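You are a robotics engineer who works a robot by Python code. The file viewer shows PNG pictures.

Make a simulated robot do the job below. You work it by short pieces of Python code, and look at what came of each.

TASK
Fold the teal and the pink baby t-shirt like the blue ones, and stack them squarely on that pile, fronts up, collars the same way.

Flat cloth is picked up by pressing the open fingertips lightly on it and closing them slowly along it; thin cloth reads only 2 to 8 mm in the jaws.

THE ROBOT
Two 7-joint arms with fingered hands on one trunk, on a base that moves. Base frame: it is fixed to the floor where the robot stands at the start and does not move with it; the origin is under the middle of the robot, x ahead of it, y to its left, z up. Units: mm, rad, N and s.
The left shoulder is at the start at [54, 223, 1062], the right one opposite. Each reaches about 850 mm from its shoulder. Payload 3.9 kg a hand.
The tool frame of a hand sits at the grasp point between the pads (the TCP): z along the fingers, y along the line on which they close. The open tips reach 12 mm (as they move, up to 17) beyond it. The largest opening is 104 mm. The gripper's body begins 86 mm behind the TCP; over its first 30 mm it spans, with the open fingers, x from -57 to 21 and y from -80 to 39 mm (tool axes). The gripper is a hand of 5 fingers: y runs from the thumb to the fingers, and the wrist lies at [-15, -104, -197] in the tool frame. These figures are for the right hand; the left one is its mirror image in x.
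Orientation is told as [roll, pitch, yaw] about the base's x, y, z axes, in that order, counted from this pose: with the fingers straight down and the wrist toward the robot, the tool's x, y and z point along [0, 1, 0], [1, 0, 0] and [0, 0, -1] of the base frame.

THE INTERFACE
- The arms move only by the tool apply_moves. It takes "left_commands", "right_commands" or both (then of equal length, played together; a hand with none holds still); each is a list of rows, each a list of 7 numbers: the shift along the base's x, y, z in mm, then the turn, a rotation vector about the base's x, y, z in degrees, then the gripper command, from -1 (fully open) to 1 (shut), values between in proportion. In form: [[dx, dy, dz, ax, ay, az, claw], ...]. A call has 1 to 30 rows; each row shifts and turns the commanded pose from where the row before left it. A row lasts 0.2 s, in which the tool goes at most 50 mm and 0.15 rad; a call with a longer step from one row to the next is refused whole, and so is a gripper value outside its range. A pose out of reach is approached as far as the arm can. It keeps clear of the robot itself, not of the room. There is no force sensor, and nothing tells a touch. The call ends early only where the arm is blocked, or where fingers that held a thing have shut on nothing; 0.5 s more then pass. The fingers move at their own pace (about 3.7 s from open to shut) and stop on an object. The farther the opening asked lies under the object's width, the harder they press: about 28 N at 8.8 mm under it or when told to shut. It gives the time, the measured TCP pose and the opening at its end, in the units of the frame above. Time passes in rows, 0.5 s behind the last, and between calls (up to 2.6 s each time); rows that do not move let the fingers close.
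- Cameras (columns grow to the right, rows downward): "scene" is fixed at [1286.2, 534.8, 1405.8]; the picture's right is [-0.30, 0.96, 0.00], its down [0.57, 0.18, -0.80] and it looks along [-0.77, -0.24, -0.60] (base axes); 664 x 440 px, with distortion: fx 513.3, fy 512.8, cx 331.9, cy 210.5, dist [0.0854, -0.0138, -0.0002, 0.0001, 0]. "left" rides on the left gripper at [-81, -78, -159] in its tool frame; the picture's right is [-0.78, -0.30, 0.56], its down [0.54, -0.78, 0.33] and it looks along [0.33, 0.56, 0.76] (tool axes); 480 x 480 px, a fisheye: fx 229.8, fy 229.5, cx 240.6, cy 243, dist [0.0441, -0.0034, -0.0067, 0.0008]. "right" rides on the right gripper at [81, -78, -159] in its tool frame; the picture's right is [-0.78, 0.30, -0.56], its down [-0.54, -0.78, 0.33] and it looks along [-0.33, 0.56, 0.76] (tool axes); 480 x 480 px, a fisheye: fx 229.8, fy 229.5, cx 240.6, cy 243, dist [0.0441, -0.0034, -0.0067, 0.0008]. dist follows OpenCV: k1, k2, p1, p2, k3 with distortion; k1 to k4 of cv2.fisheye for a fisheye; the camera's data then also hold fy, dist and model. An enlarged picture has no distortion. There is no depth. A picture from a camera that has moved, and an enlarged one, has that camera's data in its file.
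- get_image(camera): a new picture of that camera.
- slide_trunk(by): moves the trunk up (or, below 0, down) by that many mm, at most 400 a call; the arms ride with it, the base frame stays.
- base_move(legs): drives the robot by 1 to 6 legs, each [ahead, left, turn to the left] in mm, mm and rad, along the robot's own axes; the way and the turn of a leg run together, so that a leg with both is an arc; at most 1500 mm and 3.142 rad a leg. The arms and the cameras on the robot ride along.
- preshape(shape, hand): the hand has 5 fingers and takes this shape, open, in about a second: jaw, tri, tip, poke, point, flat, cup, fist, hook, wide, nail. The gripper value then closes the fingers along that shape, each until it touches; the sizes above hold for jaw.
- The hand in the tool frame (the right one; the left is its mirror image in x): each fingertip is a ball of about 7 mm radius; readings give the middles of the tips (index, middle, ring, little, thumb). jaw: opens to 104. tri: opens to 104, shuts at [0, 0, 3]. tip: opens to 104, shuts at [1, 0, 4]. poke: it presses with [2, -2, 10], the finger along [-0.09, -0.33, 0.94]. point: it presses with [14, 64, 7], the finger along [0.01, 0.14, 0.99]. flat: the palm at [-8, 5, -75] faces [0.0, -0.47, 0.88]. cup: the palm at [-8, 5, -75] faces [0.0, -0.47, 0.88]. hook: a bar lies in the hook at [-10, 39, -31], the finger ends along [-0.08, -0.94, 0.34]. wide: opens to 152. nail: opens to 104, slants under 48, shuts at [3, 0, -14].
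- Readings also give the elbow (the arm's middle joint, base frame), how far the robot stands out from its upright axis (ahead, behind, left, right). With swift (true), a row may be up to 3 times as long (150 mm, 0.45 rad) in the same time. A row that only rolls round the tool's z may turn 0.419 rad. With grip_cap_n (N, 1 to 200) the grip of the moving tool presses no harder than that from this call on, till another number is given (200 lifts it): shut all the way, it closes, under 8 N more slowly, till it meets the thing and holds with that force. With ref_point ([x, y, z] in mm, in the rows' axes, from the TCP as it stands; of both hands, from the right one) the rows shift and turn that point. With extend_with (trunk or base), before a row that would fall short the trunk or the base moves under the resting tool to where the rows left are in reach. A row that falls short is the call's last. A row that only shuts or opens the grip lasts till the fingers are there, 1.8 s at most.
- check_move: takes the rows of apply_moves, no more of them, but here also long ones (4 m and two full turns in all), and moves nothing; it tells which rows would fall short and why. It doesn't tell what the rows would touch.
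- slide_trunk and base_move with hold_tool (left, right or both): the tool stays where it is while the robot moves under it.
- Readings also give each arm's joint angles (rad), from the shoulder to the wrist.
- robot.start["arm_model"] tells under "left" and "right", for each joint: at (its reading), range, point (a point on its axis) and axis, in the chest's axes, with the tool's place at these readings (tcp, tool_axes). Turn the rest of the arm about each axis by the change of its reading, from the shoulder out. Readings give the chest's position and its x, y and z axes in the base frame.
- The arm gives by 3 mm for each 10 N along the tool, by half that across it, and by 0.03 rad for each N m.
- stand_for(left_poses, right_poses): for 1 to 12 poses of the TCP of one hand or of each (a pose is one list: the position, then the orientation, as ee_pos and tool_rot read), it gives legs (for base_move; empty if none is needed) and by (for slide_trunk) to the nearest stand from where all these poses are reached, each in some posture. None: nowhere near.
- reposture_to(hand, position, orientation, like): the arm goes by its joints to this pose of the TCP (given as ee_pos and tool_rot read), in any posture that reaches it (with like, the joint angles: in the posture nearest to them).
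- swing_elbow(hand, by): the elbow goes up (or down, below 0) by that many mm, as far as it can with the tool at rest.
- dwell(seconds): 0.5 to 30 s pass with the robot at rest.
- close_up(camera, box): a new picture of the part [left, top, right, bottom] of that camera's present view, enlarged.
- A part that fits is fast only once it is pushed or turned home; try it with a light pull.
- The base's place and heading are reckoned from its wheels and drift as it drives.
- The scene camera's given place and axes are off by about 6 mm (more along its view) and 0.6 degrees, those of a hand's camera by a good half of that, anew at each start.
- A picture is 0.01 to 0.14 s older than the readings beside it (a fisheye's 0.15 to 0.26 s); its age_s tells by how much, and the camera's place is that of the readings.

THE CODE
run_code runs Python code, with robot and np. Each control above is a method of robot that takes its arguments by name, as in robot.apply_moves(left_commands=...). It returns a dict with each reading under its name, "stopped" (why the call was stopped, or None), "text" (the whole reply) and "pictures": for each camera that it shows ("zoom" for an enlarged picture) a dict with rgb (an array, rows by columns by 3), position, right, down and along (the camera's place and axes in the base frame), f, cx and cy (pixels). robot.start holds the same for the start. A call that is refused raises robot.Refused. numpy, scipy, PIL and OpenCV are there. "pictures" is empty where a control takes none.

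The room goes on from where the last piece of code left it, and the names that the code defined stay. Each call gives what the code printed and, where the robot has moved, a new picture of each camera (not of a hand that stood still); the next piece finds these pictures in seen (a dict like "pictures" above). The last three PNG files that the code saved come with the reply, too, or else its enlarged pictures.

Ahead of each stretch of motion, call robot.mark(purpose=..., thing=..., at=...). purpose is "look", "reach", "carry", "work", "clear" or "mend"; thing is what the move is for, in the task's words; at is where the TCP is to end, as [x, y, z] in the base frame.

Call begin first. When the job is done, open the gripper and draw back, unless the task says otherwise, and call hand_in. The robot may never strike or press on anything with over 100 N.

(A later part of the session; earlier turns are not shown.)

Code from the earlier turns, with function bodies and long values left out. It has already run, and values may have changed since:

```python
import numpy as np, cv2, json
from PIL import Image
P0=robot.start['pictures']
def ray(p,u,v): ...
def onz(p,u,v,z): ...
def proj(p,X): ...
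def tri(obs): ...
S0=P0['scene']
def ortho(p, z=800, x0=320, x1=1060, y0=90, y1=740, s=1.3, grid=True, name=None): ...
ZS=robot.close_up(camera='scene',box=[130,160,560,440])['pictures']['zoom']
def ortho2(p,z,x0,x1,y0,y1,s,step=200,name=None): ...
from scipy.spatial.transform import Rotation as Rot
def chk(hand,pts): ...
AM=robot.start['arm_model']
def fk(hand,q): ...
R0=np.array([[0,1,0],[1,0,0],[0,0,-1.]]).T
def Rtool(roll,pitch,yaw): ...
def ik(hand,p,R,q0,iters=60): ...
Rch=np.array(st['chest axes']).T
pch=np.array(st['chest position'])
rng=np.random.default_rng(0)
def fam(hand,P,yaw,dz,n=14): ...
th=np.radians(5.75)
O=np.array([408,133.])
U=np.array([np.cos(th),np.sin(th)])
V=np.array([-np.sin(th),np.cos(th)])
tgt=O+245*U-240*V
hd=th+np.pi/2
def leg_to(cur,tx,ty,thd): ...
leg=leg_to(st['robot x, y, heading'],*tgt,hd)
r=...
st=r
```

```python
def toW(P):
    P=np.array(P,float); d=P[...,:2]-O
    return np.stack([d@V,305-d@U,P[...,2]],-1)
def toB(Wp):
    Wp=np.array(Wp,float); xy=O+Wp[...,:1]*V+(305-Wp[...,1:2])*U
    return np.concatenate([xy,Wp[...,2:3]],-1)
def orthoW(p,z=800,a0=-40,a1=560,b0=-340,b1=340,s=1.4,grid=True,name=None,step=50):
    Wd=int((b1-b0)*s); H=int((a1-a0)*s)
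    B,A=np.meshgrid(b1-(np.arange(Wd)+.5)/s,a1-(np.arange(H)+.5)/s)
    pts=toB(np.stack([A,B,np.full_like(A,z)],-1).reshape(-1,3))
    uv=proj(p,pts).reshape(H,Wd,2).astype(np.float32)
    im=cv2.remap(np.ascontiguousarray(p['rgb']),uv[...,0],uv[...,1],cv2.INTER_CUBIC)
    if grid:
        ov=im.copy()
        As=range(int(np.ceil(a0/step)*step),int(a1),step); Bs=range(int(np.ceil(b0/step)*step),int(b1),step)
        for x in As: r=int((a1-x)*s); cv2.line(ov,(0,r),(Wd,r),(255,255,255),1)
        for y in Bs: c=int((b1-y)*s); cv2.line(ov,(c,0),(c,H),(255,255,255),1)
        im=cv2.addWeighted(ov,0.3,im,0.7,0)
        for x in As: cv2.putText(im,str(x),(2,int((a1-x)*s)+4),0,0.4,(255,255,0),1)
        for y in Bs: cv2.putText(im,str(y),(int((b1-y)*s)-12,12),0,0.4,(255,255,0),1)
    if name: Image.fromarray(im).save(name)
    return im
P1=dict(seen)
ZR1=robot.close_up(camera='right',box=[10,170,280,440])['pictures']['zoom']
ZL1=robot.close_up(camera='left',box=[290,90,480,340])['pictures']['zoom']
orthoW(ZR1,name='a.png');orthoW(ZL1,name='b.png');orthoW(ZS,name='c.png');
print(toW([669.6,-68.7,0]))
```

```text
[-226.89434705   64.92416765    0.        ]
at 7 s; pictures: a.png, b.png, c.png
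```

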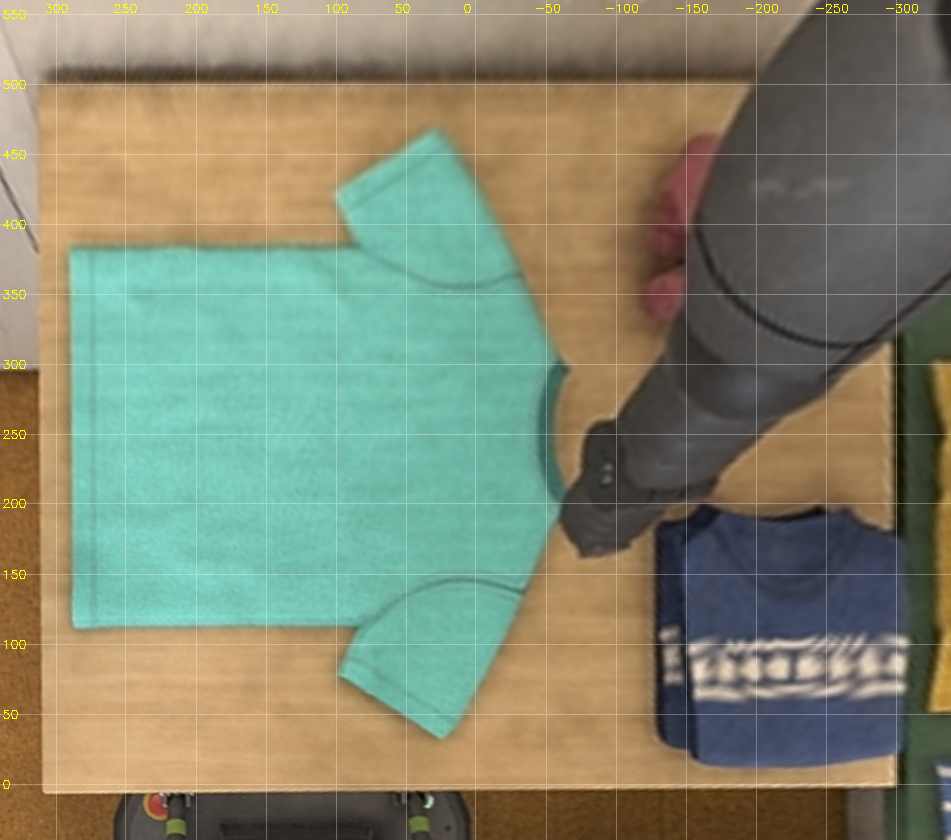

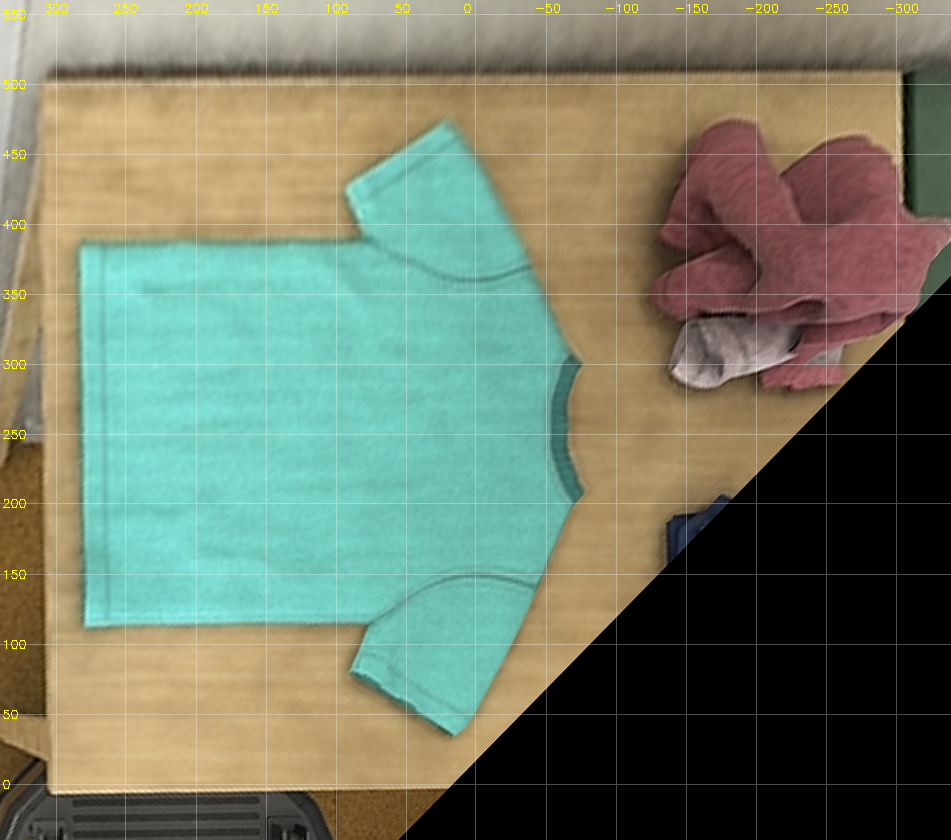

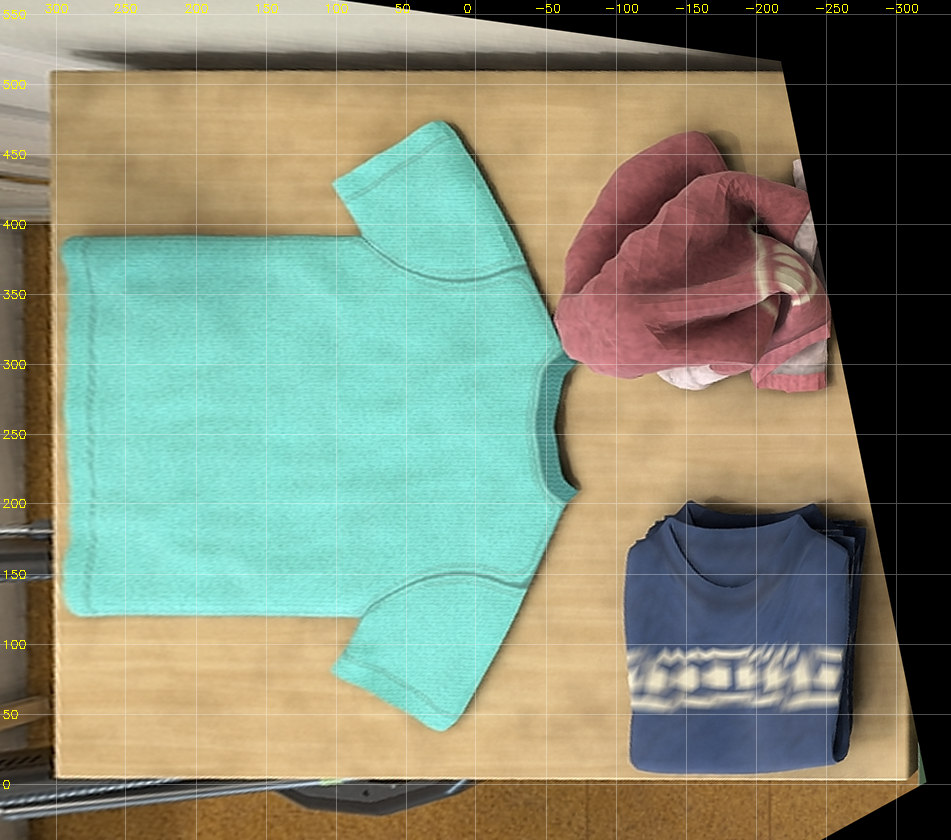

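```python
from scipy.interpolate import PchipInterpolator
from scipy.spatial.transform import Slerp, RotationSpline
RW=Rot.from_euler('z',hd)
def Rw(yaw=0,pitch=0,roll=0): return Rot.from_euler('xyz',[roll,pitch,yaw],degrees=True)
def meas(h,r=None):
    r=r or st
    return toW(r[h+'_ee_pos']), RW.inv()*Rot.from_euler('xyz',r[h+'_tool_rot'])
CMD={h:[*meas(h),-1.0] for h in('left','right')}
def gc(w): return float(np.clip(1-w/52,-1,1))
def path(h,wps,n):
    # wps: list of (t in 0..1,pos,(yaw,pitch,roll)|Rot|None,width|None); smooth through them in n rows
    p,R,g=CMD[h]; T=[0];Ps=[p];Rs=[R];G=[g]
    for t,pp,rr,w in wps:
        T.append(t);Ps.append(Ps[-1] if pp is None else np.array(pp,float))
        Rs.append(Rs[-1] if rr is None else (rr if isinstance(rr,Rot) else Rw(*rr))); G.append(G[-1] if w is None else gc(w))
    T=np.array(T,float); T/=T[-1]; s=np.arange(1,n+1)/n
    e=0.5*s+0.5*(s*s*(3-2*s))
    P=PchipInterpolator(T,np.array(Ps))(e); RR=Slerp(T,Rot.concatenate(Rs))(np.clip(e,0,1)); GG=np.interp(e,T,G)
    return [(P[i],RR[i],float(GG[i])) for i in range(n)]
def rows_of(h,tr,start=None):
    p,R,g=start or CMD[h]; rows=[]
    for P,RR,G in tr:
        d=RW.apply(P-p); rv=(RW*RR*R.inv()*RW.inv()).as_rotvec(degrees=True)
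        rows.append([float(x) for x in(*d,*rv,G)]); p,R=P,RR
    return rows
def status(r=None):
    r=r or st
    for h in('left','right'):
        p,R=meas(h,r); c=CMD[h]
        print(h,'W',p.round(1),'ypr',R.as_euler('xyz',degrees=True)[::-1].round(1),'err',(p-c[0]).round(1),'w',r[h+'_gripper_width'],'elb',toW(r[h+'_elbow']).round(),'q',np.round(r[h+'_joint angles'],2))
    print('t',r['clock'],'stopped',r['stopped'])
def check(L=None,R=None,startL=None,startR=None):
    kw={}
    if L is not None: kw['left_commands']=rows_of('left',L)
    if R is not None: kw['right_commands']=rows_of('right',R)
    r=robot.check_move(**kw); t=r['text'].split('\n'); print([x for x in t if 'fingertips' not in x]); return 'every row is in reach' in r['text']
def play(L=None,R=None,quiet=False,**extra):
    global st
    n=len(L if L is not None else R)
    for i in range(0,n,30):
        kw=dict(extra)
        for h,tr in(('left',L),('right',R)):
            if tr is not None:
                rows=rows_of(h,tr[i:i+30]); a=np.array(rows)
                if not extra.get('swift'): assert np.linalg.norm(a[:,:3],axis=1).max()<=50 and np.linalg.norm(a[:,3:6],axis=1).max()<=8.59,(h,np.linalg.norm(a[:,:3],axis=1).max(),np.linalg.norm(a[:,3:6],axis=1).max())
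                kw[h+'_commands']=rows
        r=robot.apply_moves(**kw); st=r
        for h,tr in(('left',L),('right',R)):
            if tr is not None: CMD[h]=list(tr[i:i+30][-1])
        extra_lines=[x for x in r['text'].split('\n') if not x.startswith(('left_','right_','clock','trunk travel','robot x','stands out','chest'))]
        if extra_lines: print(extra_lines)
        if r['stopped']:
            print('STOPPED',r['stopped']); status()
            for h in('left','right'): CMD[h][0],CMD[h][1]=meas(h)
            return False
    if not quiet: status()
    return True
def mark(purpose,thing,w): robot.mark(purpose=purpose,thing=thing,at=[float(round(x)) for x in toB(w)])
def one(pts): return [(np.array(p,float),Rw(*r),0.3) for p,r in pts]
status()
check(L=one([((123,255,850),(0,)),((123,255,810),(0,)),((150,255,860),(0,)),((180,255,870),(0,)),((225,255,820),(0,)),((300,255,860),(0,)),((376,255,810),(0,))]),
      R=one([((62,41,850),(-31,)),((62,41,810),(-31,)),((110,41,890),(-15,)),((175,41,910),(0,)),((278,41,820),(31,)),((350,41,900),(31,)),((440,41,810),(31,))]))
```

```text
left W [ 130.1  463.7 1218.9] ypr [ 0.3  0.2 -0.2] err [0. 0. 0.] w 103.5 elb [-225.  600. 1302.] q [ 0.3   1.87  0.28  2.    1.79 -1.37  0.51]
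right W [ 206.9  102.8 1204.8] ypr [ 0.3  0.3 -0.2] err [0. 0. 0.] w 103.7 elb [  78. -211. 1347.] q [ 2.06  0.24 -1.44  1.7  -1.73  1.68 -1.69]
t 6.8 stopped None
['left hand would fall short: row 1, 2, 3, 5, 6, 7 (row 1: joint 1, 2 at its end (1 is at the shoulder); short by 8.0 mm and 0.0 rad; another posture of the arm reaches the last pose; with extend_with the robot looks for a place from which the rows are in reach)', 'right hand would fall short: row 7 (row 7: joint 7 at its end (1 is at the shoulder); short by 8.0 mm and 0.0 rad; another posture of the arm reaches the last pose; with extend_with the robot looks for a place from which the rows are in reach)']
at 7 s; pictures: scene
```

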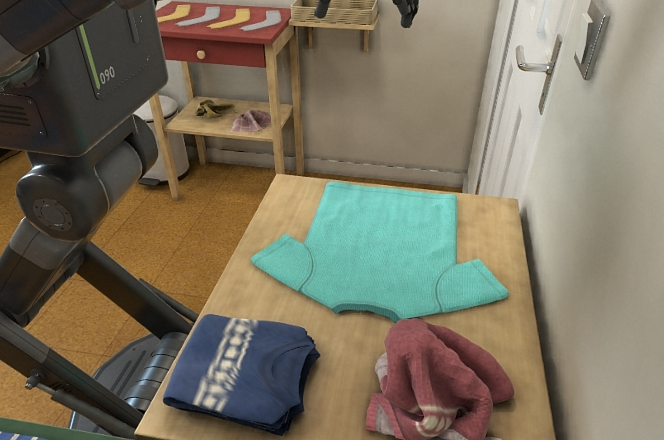

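```python
def chest(): return np.array(st['chest position']), np.array(st['chest axes']).T
def ikW(hand,p,rr,q0,shift=(0,0,0),iters=40,center=True):
    c,Rc=chest(); rr=rr if isinstance(rr,Rot) else Rw(*rr)
    P=Rc.T@(toB(np.array(p,float)-shift)-c); R=Rc.T@(RW*rr).as_matrix()@R0
    q=np.array(q0,float); lim=np.array(AM[hand]['range']); mid=lim.mean(1); half=(lim[:,1]-lim[:,0])/2
    for it in range(iters):
        pc,Rt,pts,ax=fk(hand,q)
        e=np.r_[(P-pc)/300,Rot.from_matrix(R@Rt.T).as_rotvec()]
        J=np.vstack([np.cross(ax,pc-pts).T/300,ax.T]); Ji=J.T@np.linalg.inv(J@J.T+1e-4*np.eye(6))
        dq=Ji@e
        if center and it<iters-6:
            g=np.exp(-(q-lim[:,0])/0.3)-np.exp(-(lim[:,1]-q)/0.3); g=(np.eye(7)-Ji@J)@g
            dq+=0.1*g/(np.linalg.norm(g)+0.1)
        dq*=min(1,0.4/np.abs(dq).max()); q=np.clip(q+dq,lim[:,0],lim[:,1])
    pc,Rt,pts,ax=fk(hand,q)
    ok=np.linalg.norm(P-pc)<2 and Rot.from_matrix(R@Rt.T).magnitude()<0.01
    return q,ok,float(np.minimum(q-lim[:,0],lim[:,1]-q).min()),toW(Rc@pts[3]+c)+shift
seeds={'A':[[1.0,0.5,-1.0,1.8,0.7,-1.3,1.0],[1.5,0,-2,1.9,0.9,-1.7,2.5],[0.3,1,-0.7,2.2,0.2,-1.1,1.1]],'B':[[1.0,0.5,-1.0,1.8,-2.4,1.3,-2.0],[1.5,0,-2,1.9,-2.2,1.7,-0.4],[0.3,1,-0.7,2.2,2.5,1.1,-2]]}
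def best(hand,p,rr,br,shift=(0,0,0)):
    o=[ikW(hand,p,rr,s,shift) for s in seeds[br]]; o=[x for x in o if x[1] and (x[0][5]<0)==(br=='A')]
    return max(o,key=lambda x:x[2]) if o else None
def show(hand,p,rr,brs='AB',shift=(0,0,0)):
    for br in brs:
        b=best(hand,p,rr,br,shift); print(hand,p,rr,br,None if b is None else (round(b[2],2),b[0].round(2),b[3].round()))
for p,rr in[((123,255,850),(0,)),((123,255,810),(0,)),((180,255,870),(0,)),((376,255,810),(0,)),((250,-50,820),(-90,)),((250,280,840),(-90,))]: show('left',p,rr,'A')
for p,rr in[((62,41,850),(-31,)),((62,41,810),(-31,)),((175,41,910),(0,)),((278,41,820),(31,)),((440,41,810),(31,)),((225,41,820),(-31,)),((250,110,820),(90,-30)),((250,-50,820),(90,)),((250,280,840),(90,)),((40,-200,860),(0,-30))]: show('right',p,rr)
```

```text
left (123, 255, 850) (0,) A (0.15, array([ 1.02,  1.02, -1.58,  2.36,  0.36, -1.35,  1.49]), array([ -57.,  559., 1097.]))
left (123, 255, 810) (0,) A (0.24, array([ 0.89,  0.99, -1.56,  2.27,  0.24, -1.29,  1.49]), array([ -66.,  554., 1073.]))
left (180, 255, 870) (0,) A (0.3, array([ 1.16,  0.97, -1.57,  2.21,  0.52, -1.28,  1.4 ]), array([ -32.,  549., 1114.]))
left (376, 255, 810) (0,) A (0.98, array([ 1.16,  0.58, -1.48,  1.32,  0.71, -0.92,  0.99]), array([  44.,  456., 1082.]))
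left (250, -50, 820) (-90,) A (0.47, array([ 1.15,  0.06, -1.42,  1.06,  1.55, -0.94, -0.75]), array([  83.,  293., 1060.]))
left (250, 280, 840) (-90,) A (0.83, array([ 1.05,  0.8 , -1.21,  1.37,  1.82, -1.17, -1.22]), array([  -6.,  514., 1080.]))
right (62, 41, 850) (-31,) A (0.16, array([ 1.47,  0.07, -2.05,  2.16,  0.93, -1.84,  2.74]), array([ 114., -161., 1151.]))
right (62, 41, 850) (-31,) B (0.34, array([ 1.64, -0.03, -2.18,  2.16, -2.09,  1.66, -0.29]), array([ 117., -128., 1204.]))
right (62, 41, 810) (-31,) A (0.24, array([-0.13, -0.15, -0.8 ,  2.09, -0.86, -1.77,  0.99]), array([-247.,  -93.,  879.]))
right (62, 41, 810) (-31,) B (0.32, array([ 1.5 , -0.01, -2.21,  2.09, -2.22,  1.69, -0.31]), array([ 115., -134., 1158.]))
right (175, 41, 910) (0,) A (0.41, array([ 1.53,  0.42, -1.82,  2.11,  0.73, -1.5 ,  1.82]), array([  97., -269., 1173.]))
right (175, 41, 910) (0,) B (0.41, array([ 1.66,  0.38, -1.96,  2.11, -2.35,  1.4 , -1.22]), array([ 102., -257., 1211.]))
right (278, 41, 820) (31,) A (0.89, array([ 1.16,  0.49, -1.55,  1.62,  0.72, -0.91,  0.81]), array([  61., -291., 1073.]))
right (278, 41, 820) (31,) B (0.47, array([ 1.32,  0.48, -1.78,  1.62, -2.39,  0.81, -2.17]), array([  79., -287., 1115.]))
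right (440, 41, 810) (31,) A (0.48, array([ 1.23,  0.08, -1.44,  0.6 ,  1.29, -0.68, -0.  ]), array([  98., -159., 1085.]))
right (440, 41, 810) (31,) B None
right (225, 41, 820) (-31,) A (0.38, array([ 1.34,  0.22, -1.85,  1.67,  0.72, -1.62,  2.16]), array([ 102., -205., 1111.]))
right (225, 41, 820) (-31,) B (0.51, array([ 1.49,  0.16, -2.04,  1.67, -2.28,  1.5 , -0.86]), array([ 114., -187., 1156.]))
right (250, 110, 820) (90, -30) A (0.73, array([ 0.78,  0.33, -0.96,  1.17,  1.91, -0.96, -1.38]), array([  15., -246.,  978.]))
right (250, 110, 820) (90, -30) B None
right (250, -50, 820) (90,) A (0.95, array([ 1.05,  0.65, -1.27,  1.39,  1.7 , -1.06, -1.03]), array([  27., -337., 1062.]))
right (250, -50, 820) (90,) B None
right (250, 280, 840) (90,) A (0.18, array([ 1.21, -0.23, -1.44,  0.74,  1.6 , -0.93, -0.77]), array([  82.,  -62., 1085.]))
right (250, 280, 840) (90,) B None
right (40, -200, 860) (0, -30) A (0.01, array([-0.17,  1.38, -1.08,  2.51, -0.96, -1.22,  1.9 ]), array([-213., -475., 1120.]))
right (40, -200, 860) (0, -30) B (0.01, array([-0.12,  1.39, -1.13,  2.51,  2.19,  1.23, -1.24]), array([-210., -475., 1121.]))
at 7 s; pictures: none, as the robot has not moved
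```

```python
def repost(hand,p,rr,like):
    global st
    rr=rr if isinstance(rr,Rot) else Rw(*rr)
    r=robot.reposture_to(hand=hand,position=[float(x) for x in toB(p)],orientation=[float(x) for x in (RW*rr).as_euler('xyz')],like=[float(x) for x in like]); st=r
    CMD[hand][0]=np.array(p,float); CMD[hand][1]=rr
    print([x for x in r['text'].split('\n') if not x.startswith(('left_','right_','clock','trunk travel','robot x','stands out'))])
pR=(90,41,950); bR=ikW('right',pR,(-15,),[1.47,0.07,-2.05,2.16,0.93,-1.84,2.5]); print(bR)
pL=(135,255,890); bL=ikW('left',pL,(0,),[1.02,1.02,-1.58,2.36,0.36,-1.35,1.49]); print(bL)
mark('reach','teal t-shirt, near sleeve',pR); repost('right',pR,(-15,),bR[0])
mark('reach','teal t-shirt, near hem corner',pL); repost('left',pL,(0,),bL[0])
status()
```

```text
(array([ 1.85848451,  0.17279551, -1.97834537,  2.31118995,  1.09044456,
       -1.61904326,  2.45346181]), True, 0.20208005301838838, array([ 106.68018651, -192.05754722, 1276.76368149]))
(array([ 1.0988257 ,  1.02608251, -1.49699688,  2.38967571,  0.50084337,
       -1.40054709,  1.43056019]), True, 0.12359428973864839, array([ -51.22310794,  560.83561142, 1111.48632794]))
['chest position: [669.1, -94.3, 1202.6]', 'chest axes: [[-0.1082, 0.9939, -0.0216], [-0.9941, -0.1083, -0.0019], [-0.0043, 0.0213, 0.9998]]']
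['chest position: [669.8, -93.3, 1200.8]', 'chest axes: [[-0.1082, 0.9939, -0.0232], [-0.9941, -0.1083, -0.0012], [-0.0037, 0.0229, 0.9997]]']
left W [135.2 255.2 889.5] ypr [ 0.2  0.1 -0.3] err [ 0.2  0.2 -0.5] w 103.7 elb [ -55.  560. 1105.] q [ 1.04  1.02 -1.44  2.39  0.5  -1.41  1.41]
right W [ 91.   41.2 950.4] ypr [-14.8   0.   -0.1] err [1.  0.2 0.4] w 103.7 elb [ 109. -199. 1264.] q [ 1.81  0.19 -1.94  2.31  1.07 -1.66  2.42]
t 16.8 stopped None
at 17 s; pictures: scene, right, left
```

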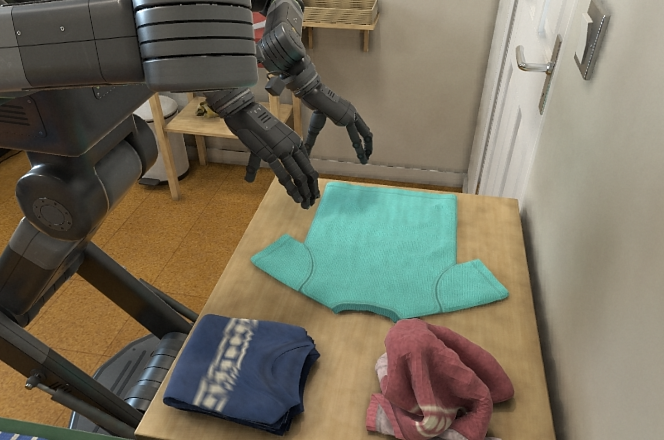

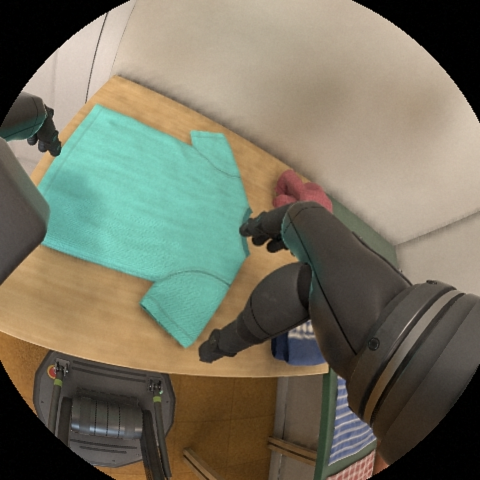

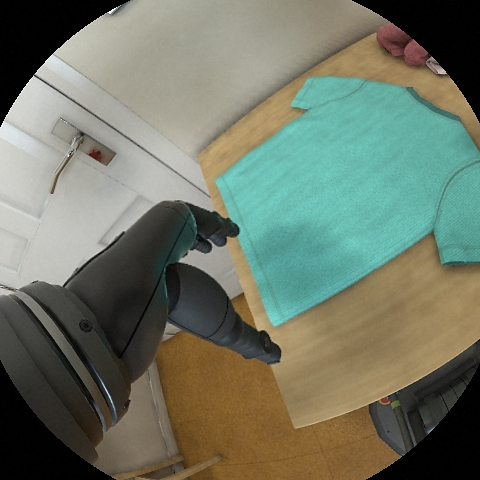

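```python
P2=dict(seen)
from scipy.optimize import least_squares
from scipy.spatial import cKDTree
from scipy import ndimage as ndi
def teal_contour(p):
    im=p['rgb'].astype(float); s=4
    im=cv2.resize(im,None,fx=s,fy=s,interpolation=cv2.INTER_CUBIC)
    tot=im.sum(2)+1; sc=(im[...,1]-im[...,0])
    m=((sc>18)&(im[...,2]>im[...,0]-5)&(im[...,1]>70)).astype(np.uint8)
    n,lab,stt,_=cv2.connectedComponentsWithStats(m); k=1+np.argmax(stt[1:,4]); m=ndi.binary_fill_holes(lab==k).astype(np.uint8)
    c=max(cv2.findContours(m,cv2.RETR_EXTERNAL,cv2.CHAIN_APPROX_NONE)[0],key=len)[:,0,:]
    wood=((im[...,0]-im[...,2]>35)&(im[...,0]>110)&(im[...,1]>im[...,2]+15)).astype(np.uint8)
    wd=cv2.dilate(wood,np.ones((15,15),np.uint8))
    c=c[wd[c[:,1],c[:,0]]>0]
    return (c+0.5)/s-0.5
views=[('scene',S0,0),('right',P0['right'],1),('left',P0['left'],1),('right',P1['right'],0),('left',P1['left'],0),('right',P2['right'],0),('left',P2['left'],0)]
C=[]
for nm,p,old in views:
    c=teal_contour(p); c=c[::max(1,len(c)//250)]; d=ray(p,c[:,0],c[:,1]); Rc=np.array([p['right'],p['down'],p['along']]).T
    C.append((nm,old,np.array(p['position']),Rc,d@Rc)); print(nm,len(c))
cfull=teal_contour(P1['right']); ref=toW(onz(P1['right'],cfull[:,0],cfull[:,1],800))
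# polygon model of the shirt
poly0=np.array([[113,285],[386,285],[386,80],[424,96],[470,22],[300,-62],[200,-62],[35,18],[80,93],[113,78.]])
def pdist(pts,poly):
    best=np.full(len(pts),1e9); sg=np.zeros(len(pts))
    for i in range(len(poly)):
        a,b=poly[i],poly[(i+1)%len(poly)]; ab=b-a; t=np.clip((pts-a)@ab/(ab@ab),0,1); e=pts-a-t[:,None]*ab; d=np.linalg.norm(e,axis=1)
        s=np.sign(ab[0]*e[:,1]-ab[1]*e[:,0]); k=d<best; best[k]=d[k]; sg[k]=s[k]*(0 if i==5 else 1)
    return best*sg
IDX={'scene':0,'right':6,'left':12}
def res(x,full=False):
    z=800+x[18]; poly=poly0+x[22:].reshape(-1,2); out=[]
    for nm,old,o,Rc,dc in C:
        e=x[IDX[nm]:IDX[nm]+6]; o2=o+Rc@e[:3]; R2=Rc@Rot.from_rotvec(e[3:]/1000).as_matrix(); d=dc@R2.T
        pts=toW(o2+d*((z-o2[2])/d[:,2:3]))[:,:2]
        if old:
            a=x[21]/1000; pts=(pts-[250,0])@np.array([[np.cos(a),np.sin(a)],[-np.sin(a),np.cos(a)]])+[250,0]+x[19:21]
        out.append(pdist(pts,poly)/1.5*0.35)
    if full: return out
    pri=np.r_[x[:3]/6,x[3:6]/8,x[6:9]/2.5,x[9:12]/5,x[12:15]/2.5,x[15:18]/5,x[18]/20,x[19:21]/10,x[21]/15,x[22:]/20]
    return np.concatenate(out+[pri])
sol=least_squares(res,np.zeros(42),loss='soft_l1',f_scale=0.6); x=sol.x
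print(x[:18].reshape(3,6).round(1),'z',800+x[18],'drift',x[19:22].round(1)); print((poly0+x[22:].reshape(-1,2)).round(1))
print([round(float(np.median(np.abs(o))/0.35*1.5),2) for o in res(x,True)])
```

```text
scene 267
right 290
left 290
right 269
left 269
right 265
left 271
[[ 1.  -7.7 12.1 -7.9 -9.1 -2.9]
 [ 0.5  1.8 -1.4 -1.6  4.3 -2.1]
 [-0.8  0.7  3.1 -2.4  3.8  5.9]] z 802.592493289547 drift [-0.9  0.3  9.6]
[[110.3 283.5]
 [380.4 286. ]
 [380.9  82.5]
 [420.3  98.8]
 [468.9  19. ]
 [300.1 -62.3]
 [198.2 -66. ]
 [ 27.6  15.6]
 [ 75.8  95.6]
 [111.5  80.9]]
[1.2, 0.48, 0.3, 0.37, 0.37, 0.5, 0.54]
at 17 s; pictures: none, as the robot has not moved
```

```python
CAL=x[:18].copy()
def fix(p,nm):
    q=dict(p); e=CAL[IDX[nm]:IDX[nm]+6]; Rc=np.array([p['right'],p['down'],p['along']]).T
    q['position']=np.array(p['position'])+Rc@e[:3]; R2=Rc@Rot.from_rotvec(e[3:]/1000).as_matrix()
    q['right'],q['down'],q['along']=R2.T; return q
def zoom(cam,box): return fix(robot.close_up(camera=cam,box=[int(b) for b in box])['pictures']['zoom'],cam)
def pic(cam): return fix(robot.get_image(camera=cam)['pictures'][cam],cam)
def zoomW(cam,w,half=60,base=None):
    p=base or pic(cam); u,v=proj(p,toB(w))[0]; H,Wd=p['rgb'].shape[:2]
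    hx,hy=(half*1.5,half) if cam=='scene' else (half,half)
    u=np.clip(u,hx,Wd-hx); v=np.clip(v,hy,H-hy)
    return zoom(cam,[u-hx,v-hy,u+hx,v+hy])
def side(ims,name,h=480):
    ims=[i['rgb'] if isinstance(i,dict) else i for i in ims]
    Image.fromarray(np.hstack([cv2.resize(i,(int(i.shape[1]*h/i.shape[0]),h),interpolation=cv2.INTER_CUBIC) for i in ims])).save(name)
gL=np.array([124.5,252,822]); gR=np.array([58.2,39.2,822])
L=path('left',[(1,gL,(0,),34)],13); R=path('right',[(1,gR,(-28,),34)],13)
if check(L,R):
    mark('reach','teal t-shirt, near edge',gR); play(L,R)
    print(st['left_fingertips'],st['right_fingertips'])
    side([zoomW('left',gL-[0,0,15],70),zoomW('right',gR-[0,0,15],70)],'a.png')
    side([zoomW('scene',(90,140,820),55)],'b.png',600)
```

```text
['every row is in reach']
["left joints allow a turn about the tool's z of: [1.047, -1.571]", "right joints allow a turn about the tool's z of: [0.524, -2.094]"]
left W [124.5 252.1 822.3] ypr [ 0.2  0.2 -0.3] err [0.  0.1 0.3] w 35.9 elb [ -65.  553. 1074.] q [ 0.89  0.99 -1.52  2.3   0.28 -1.32  1.47]
right W [ 58.9  39.3 822.3] ypr [-28.    0.   -0.3] err [0.7 0.1 0.3] w 36.3 elb [ 111. -160. 1136.] q [ 1.43  0.07 -2.12  2.14  0.84 -1.8   2.71]
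t 20.2 stopped None
[[-6.3, 24.5, 4.1], [11.4, 24.2, 2.7], [27.1, 25.3, -0.4], [42.6, 26.8, -11.7], [0.0, -25.2, 3.4]] [[6.1, 24.0, 4.3], [-10.7, 24.3, 3.0], [-27.3, 24.8, 0.4], [-42.2, 26.2, -11.8], [-0.5, -25.0, 3.8]]
at 20 s; pictures: scene, right, left, a.png, b.png
```

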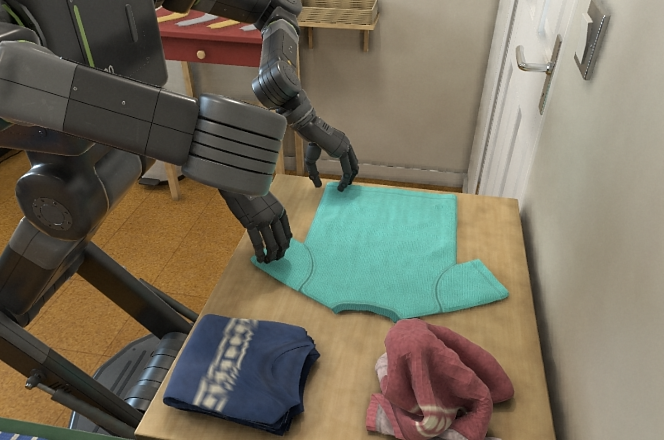

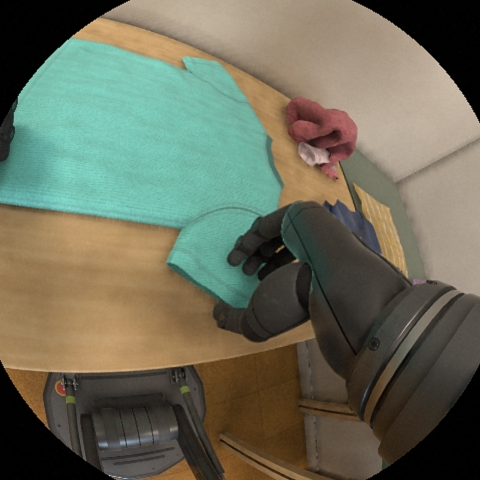

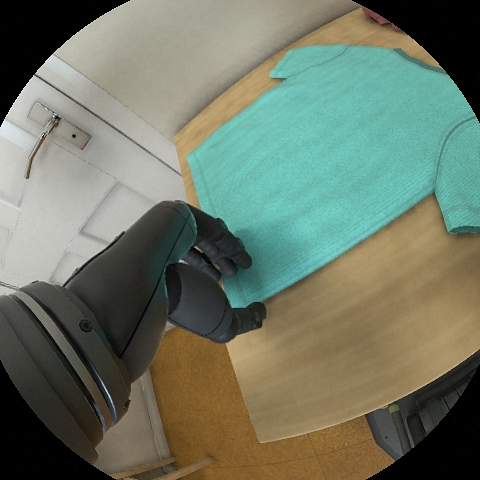

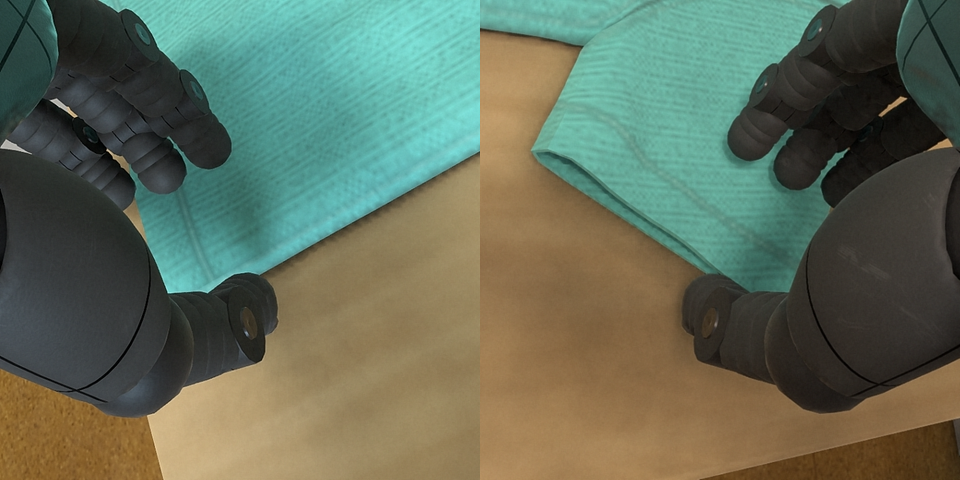

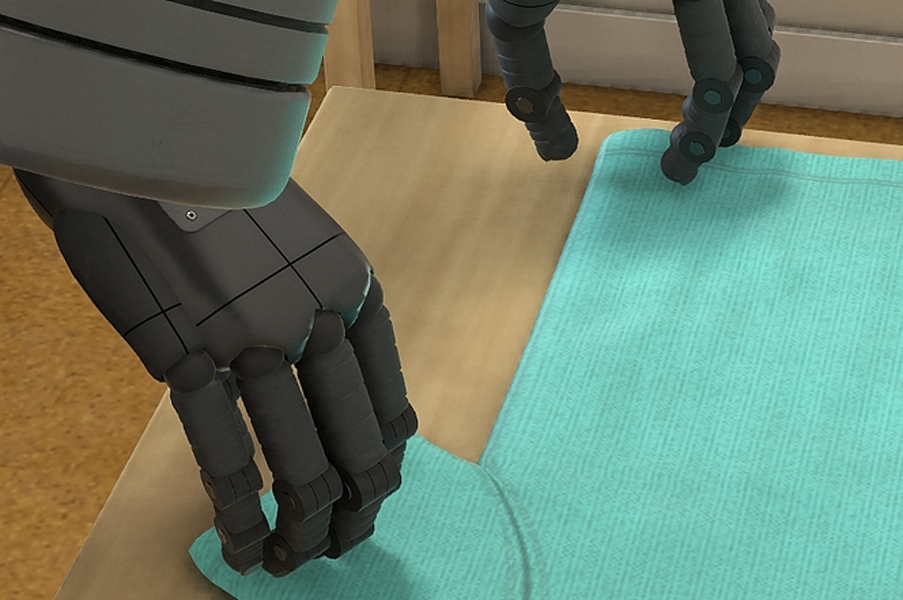

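```python
L=path('left',[(1,(124.5,252,809.5),None,None)],4); R=path('right',[(1,(58.2,39.2,809.5),None,None)],4)
play(L,R)
print(st['left_fingertips'],st['right_fingertips'])
side([zoomW('left',gL-[0,0,15],70),zoomW('right',gR-[0,0,15],70)],'a.png')
side([zoomW('scene',(90,140,820),55)],'b.png',600)
```

```text
["left joints allow a turn about the tool's z of: [1.047, -1.571]", "right joints allow a turn about the tool's z of: [0.524, -2.094]"]
left W [125.  252.4 813. ] ypr [ 0.3 -0.3 -0.3] err [0.5 0.4 3.5] w 34.0 elb [ -67.  551. 1070.] q [ 0.87  0.98 -1.52  2.27  0.24 -1.3   1.48]
right W [ 58.8  39.2 812.8] ypr [-28.   -0.5  -0.1] err [ 0.6 -0.   3.3] w 34.6 elb [ 106. -168. 1115.] q [ 1.36  0.09 -2.1   2.12  0.77 -1.83  2.68]
t 21.6 stopped None
[[-6.3, 24.5, 4.1], [11.0, 23.5, 4.0], [27.1, 25.3, -0.4], [42.6, 26.8, -11.7], [0.0, -25.2, 3.4]] [[6.0, 23.0, 4.1], [-11.4, 23.1, 4.4], [-27.3, 24.8, 0.4], [-42.2, 26.2, -11.8], [-0.5, -25.0, 3.8]]
at 22 s; pictures: scene, right, left, a.png, b.png
```

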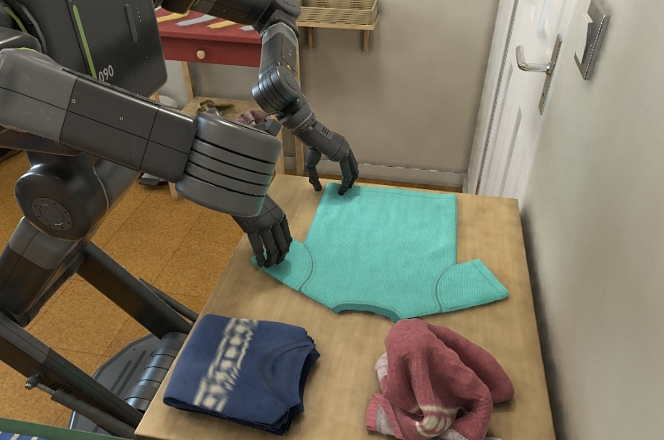

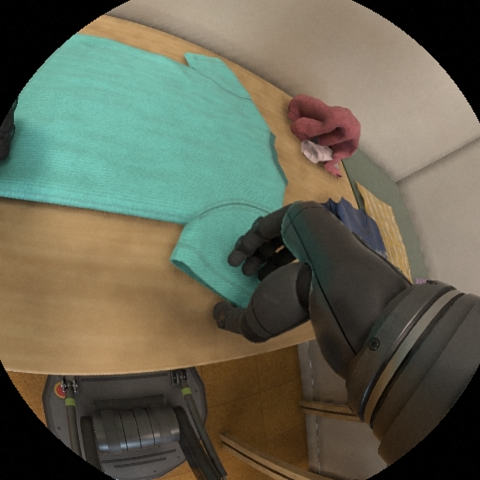

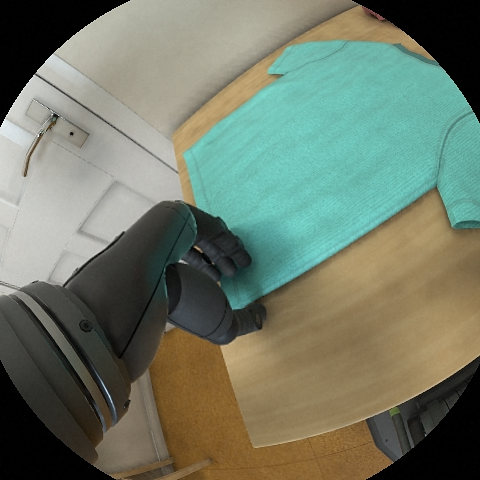

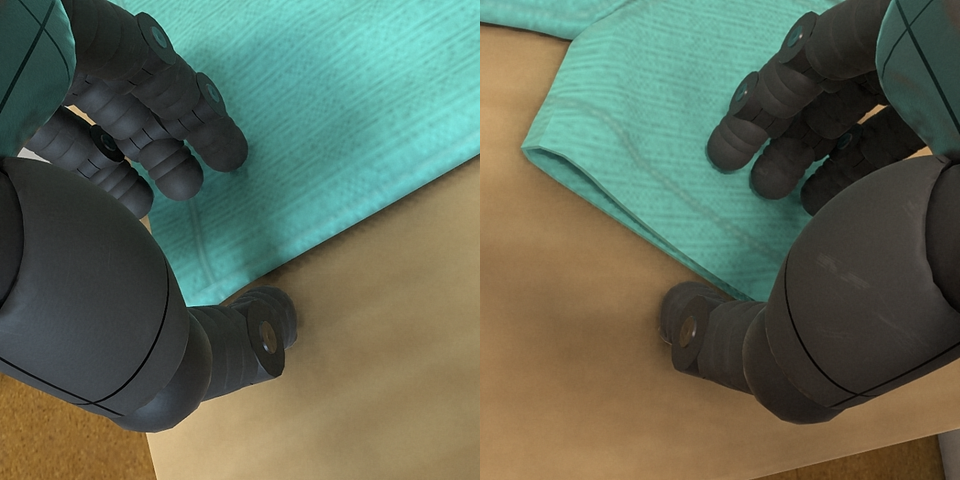

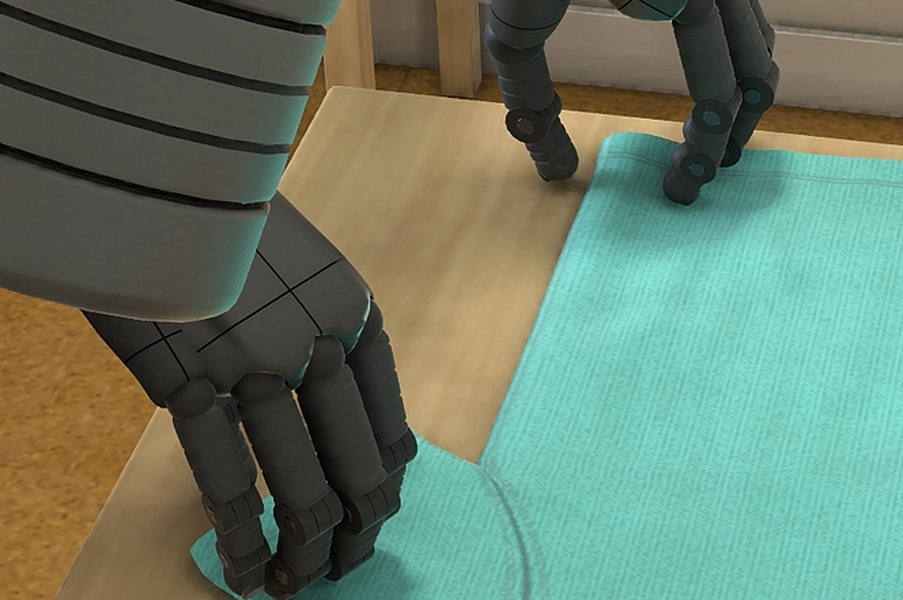

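```python
def hold(h,n,w=None,dz=0):
    p,R,g=CMD[h]; g2=g if w is None else gc(w)
    return [(p+[0,0,dz*(i+1)/n],R,g+(g2-g)*(i+1)/n) for i in range(n)]
mark('work','teal t-shirt, pinch near edge',(58,39,811))
play(hold('left',8,0,1),hold('right',8,0,1))
print(st['left_fingertips'],st['right_fingertips'])
side([zoomW('left',gL-[0,0,15],70),zoomW('right',gR-[0,0,15],70)],'a.png')
side([zoomW('scene',(90,140,820),55)],'b.png',600)
```

```text
["left joints allow a turn about the tool's z of: [1.047, -1.571]", "right joints allow a turn about the tool's z of: [0.524, -2.094]"]
left W [123.9 253.1 813.4] ypr [ 0.2 -0.1 -0.1] err [-0.6  1.1  2.9] w 0.0 elb [ -67.  551. 1070.] q [ 0.87  0.98 -1.52  2.27  0.25 -1.3   1.48]
right W [ 58.6  40.5 812.6] ypr [-28.   -0.2   0.3] err [0.4 1.3 2.1] w 4.6 elb [ 106. -169. 1115.] q [ 1.36  0.1  -2.1   2.12  0.76 -1.83  2.68]
t 24.8 stopped None
[[-6.3, 8.6, 4.8], [10.7, 5.7, 2.9], [27.3, 3.2, 0.2], [43.3, 4.2, -12.4], [-0.6, -1.3, 2.6]] [[4.1, 9.1, 4.1], [-10.4, 10.0, 2.5], [-26.7, 5.4, 0.3], [-43.4, 6.8, -12.1], [-2.3, 1.6, -2.3]]
at 26 s; pictures: scene, right, left, a.png, b.png
```

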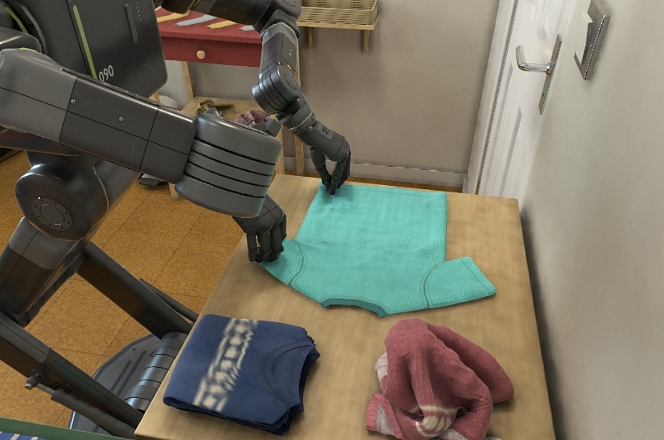

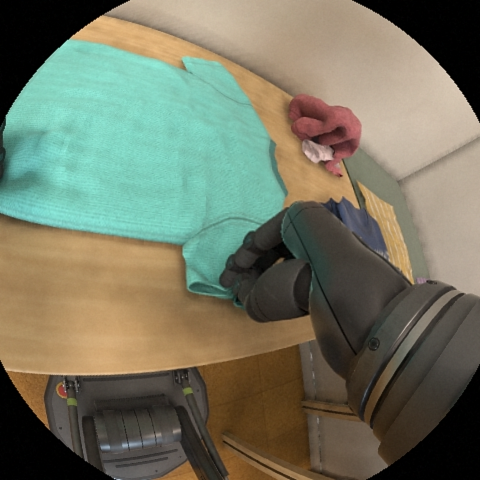

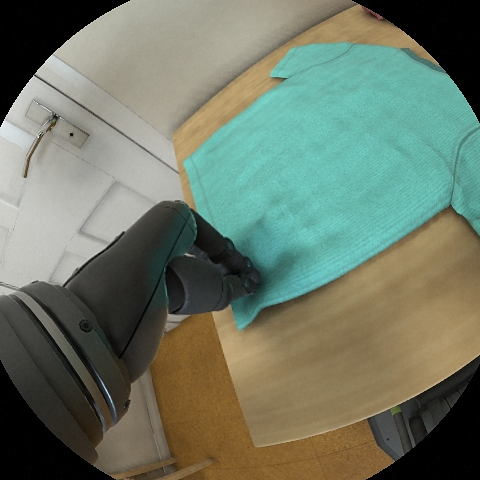

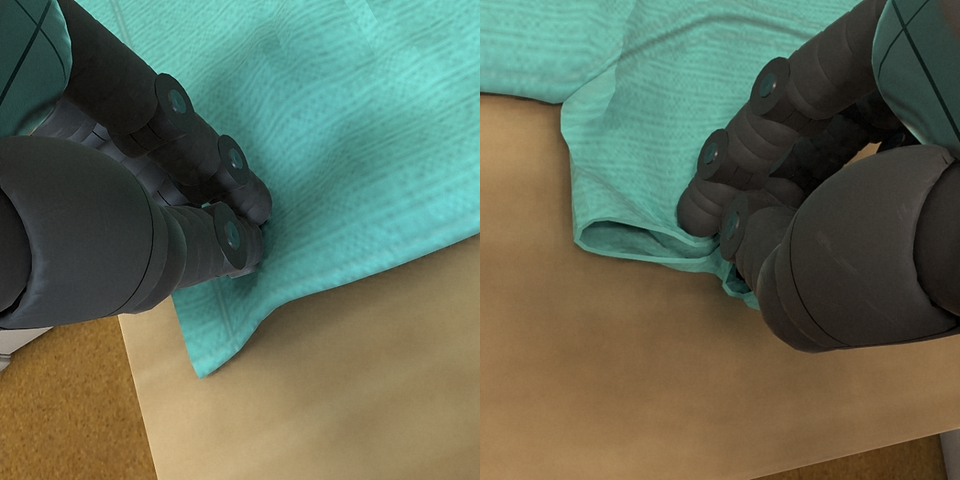

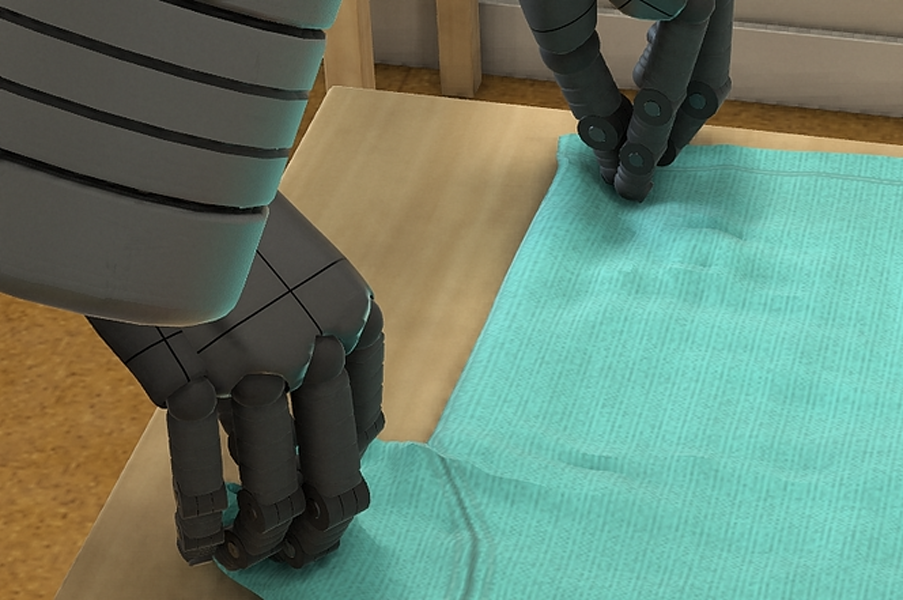

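```python
L=path('left',[(1,(126,252,830),None,None)],3); R=path('right',[(1,(60,39.2,830),None,None)],3)
mark('work','teal t-shirt, fold near side',(60,39,830))
play(L,R)
print(st['left_fingertips'],st['right_fingertips'])
side([zoomW('left',gL-[0,0,0],70),zoomW('right',gR-[0,0,0],70)],'a.png')
side([zoomW('scene',(90,140,820),55)],'b.png',600)
```

```text
["left joints allow a turn about the tool's z of: [4.363, -1.571]", "right joints allow a turn about the tool's z of: [0.524, -2.094]"]
left W [125.7 251.9 830. ] ypr [0.2 0.1 0. ] err [-0.3 -0.1  0. ] w 0.0 elb [ -64.  553. 1076.] q [ 0.9   0.99 -1.5   2.31  0.3  -1.34  1.45]
right W [ 60.2  39.2 830.4] ypr [-28.    0.    0.1] err [0.2 0.  0.4] w 0.9 elb [ 109. -173. 1124.] q [ 1.39  0.11 -2.06  2.15  0.8  -1.86  2.66]
t 26.8 stopped None
[[-7.6, 6.1, 5.0], [10.1, 2.2, 3.9], [27.3, 3.2, 0.2], [43.3, 4.2, -12.4], [0.2, -1.7, 2.9]] [[7.0, -1.1, 1.5], [-13.4, 10.6, 4.2], [-27.4, 1.6, -0.8], [-41.9, 4.1, -11.9], [-2.2, 7.1, -2.5]]
at 28 s; pictures: scene, right, left, a.png, b.png
```

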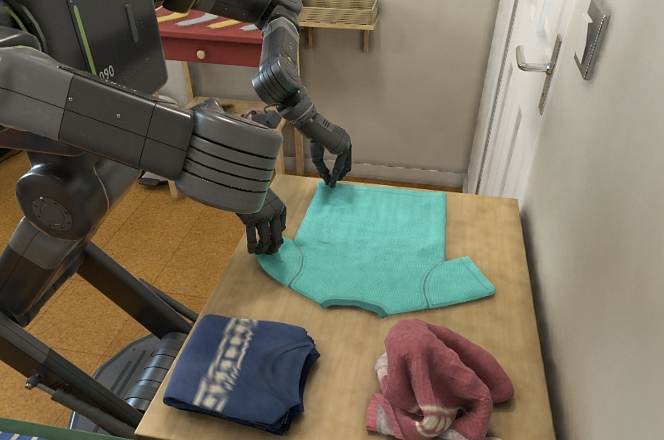

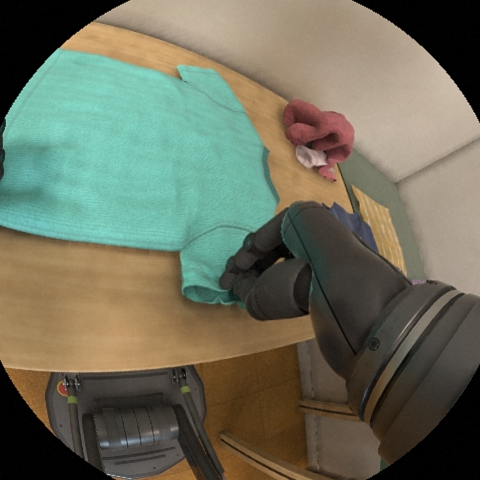

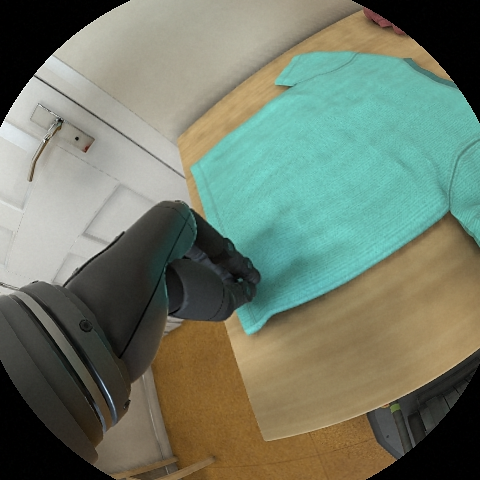

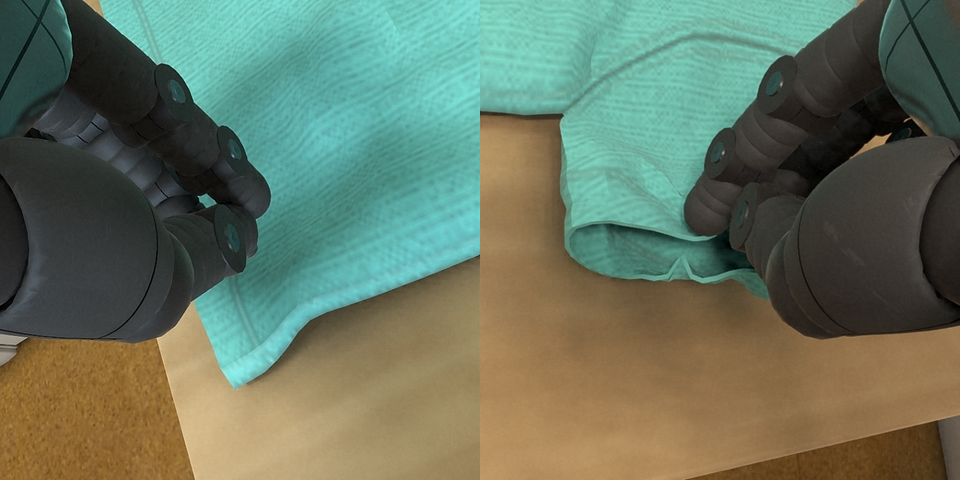

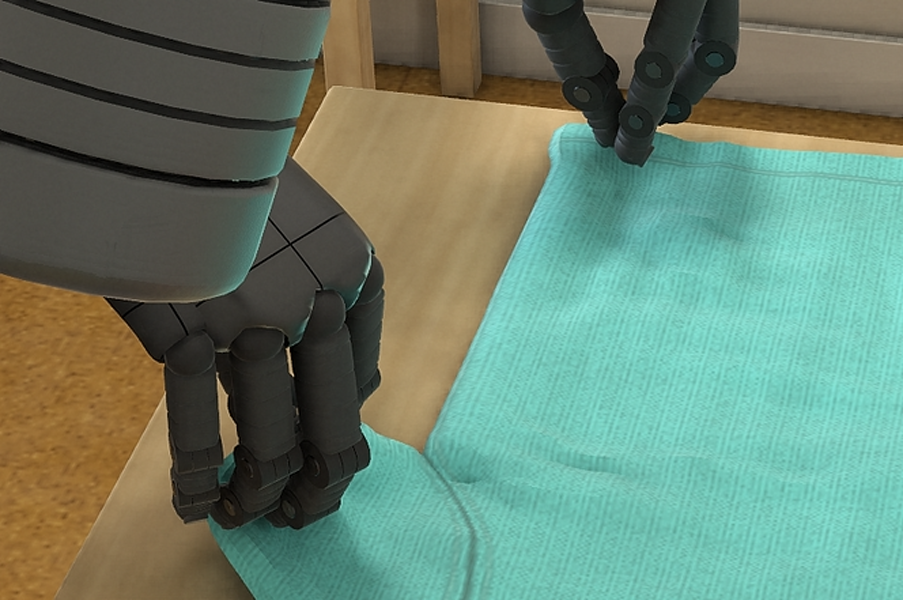

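```python
pl=pic('left'); pr=pic('right'); ps=pic('scene')
ims=[]
for p in(pl,fix(P2['left'],'left'),fix(P1['right'],'right'),fix(P1['left'],'left'),ps):
    ims.append(orthoW(p,800,-30,40,270,340,s=5,step=10))
Image.fromarray(np.hstack(ims)).save('a.png')
orthoW(pl,803,50,200,150,320,s=5,step=10,name='b.png');
orthoW(zoom('scene',[235,160,535,360]),803,name='c.png');
```

```text
at 28 s; pictures: a.png, b.png, c.png
```

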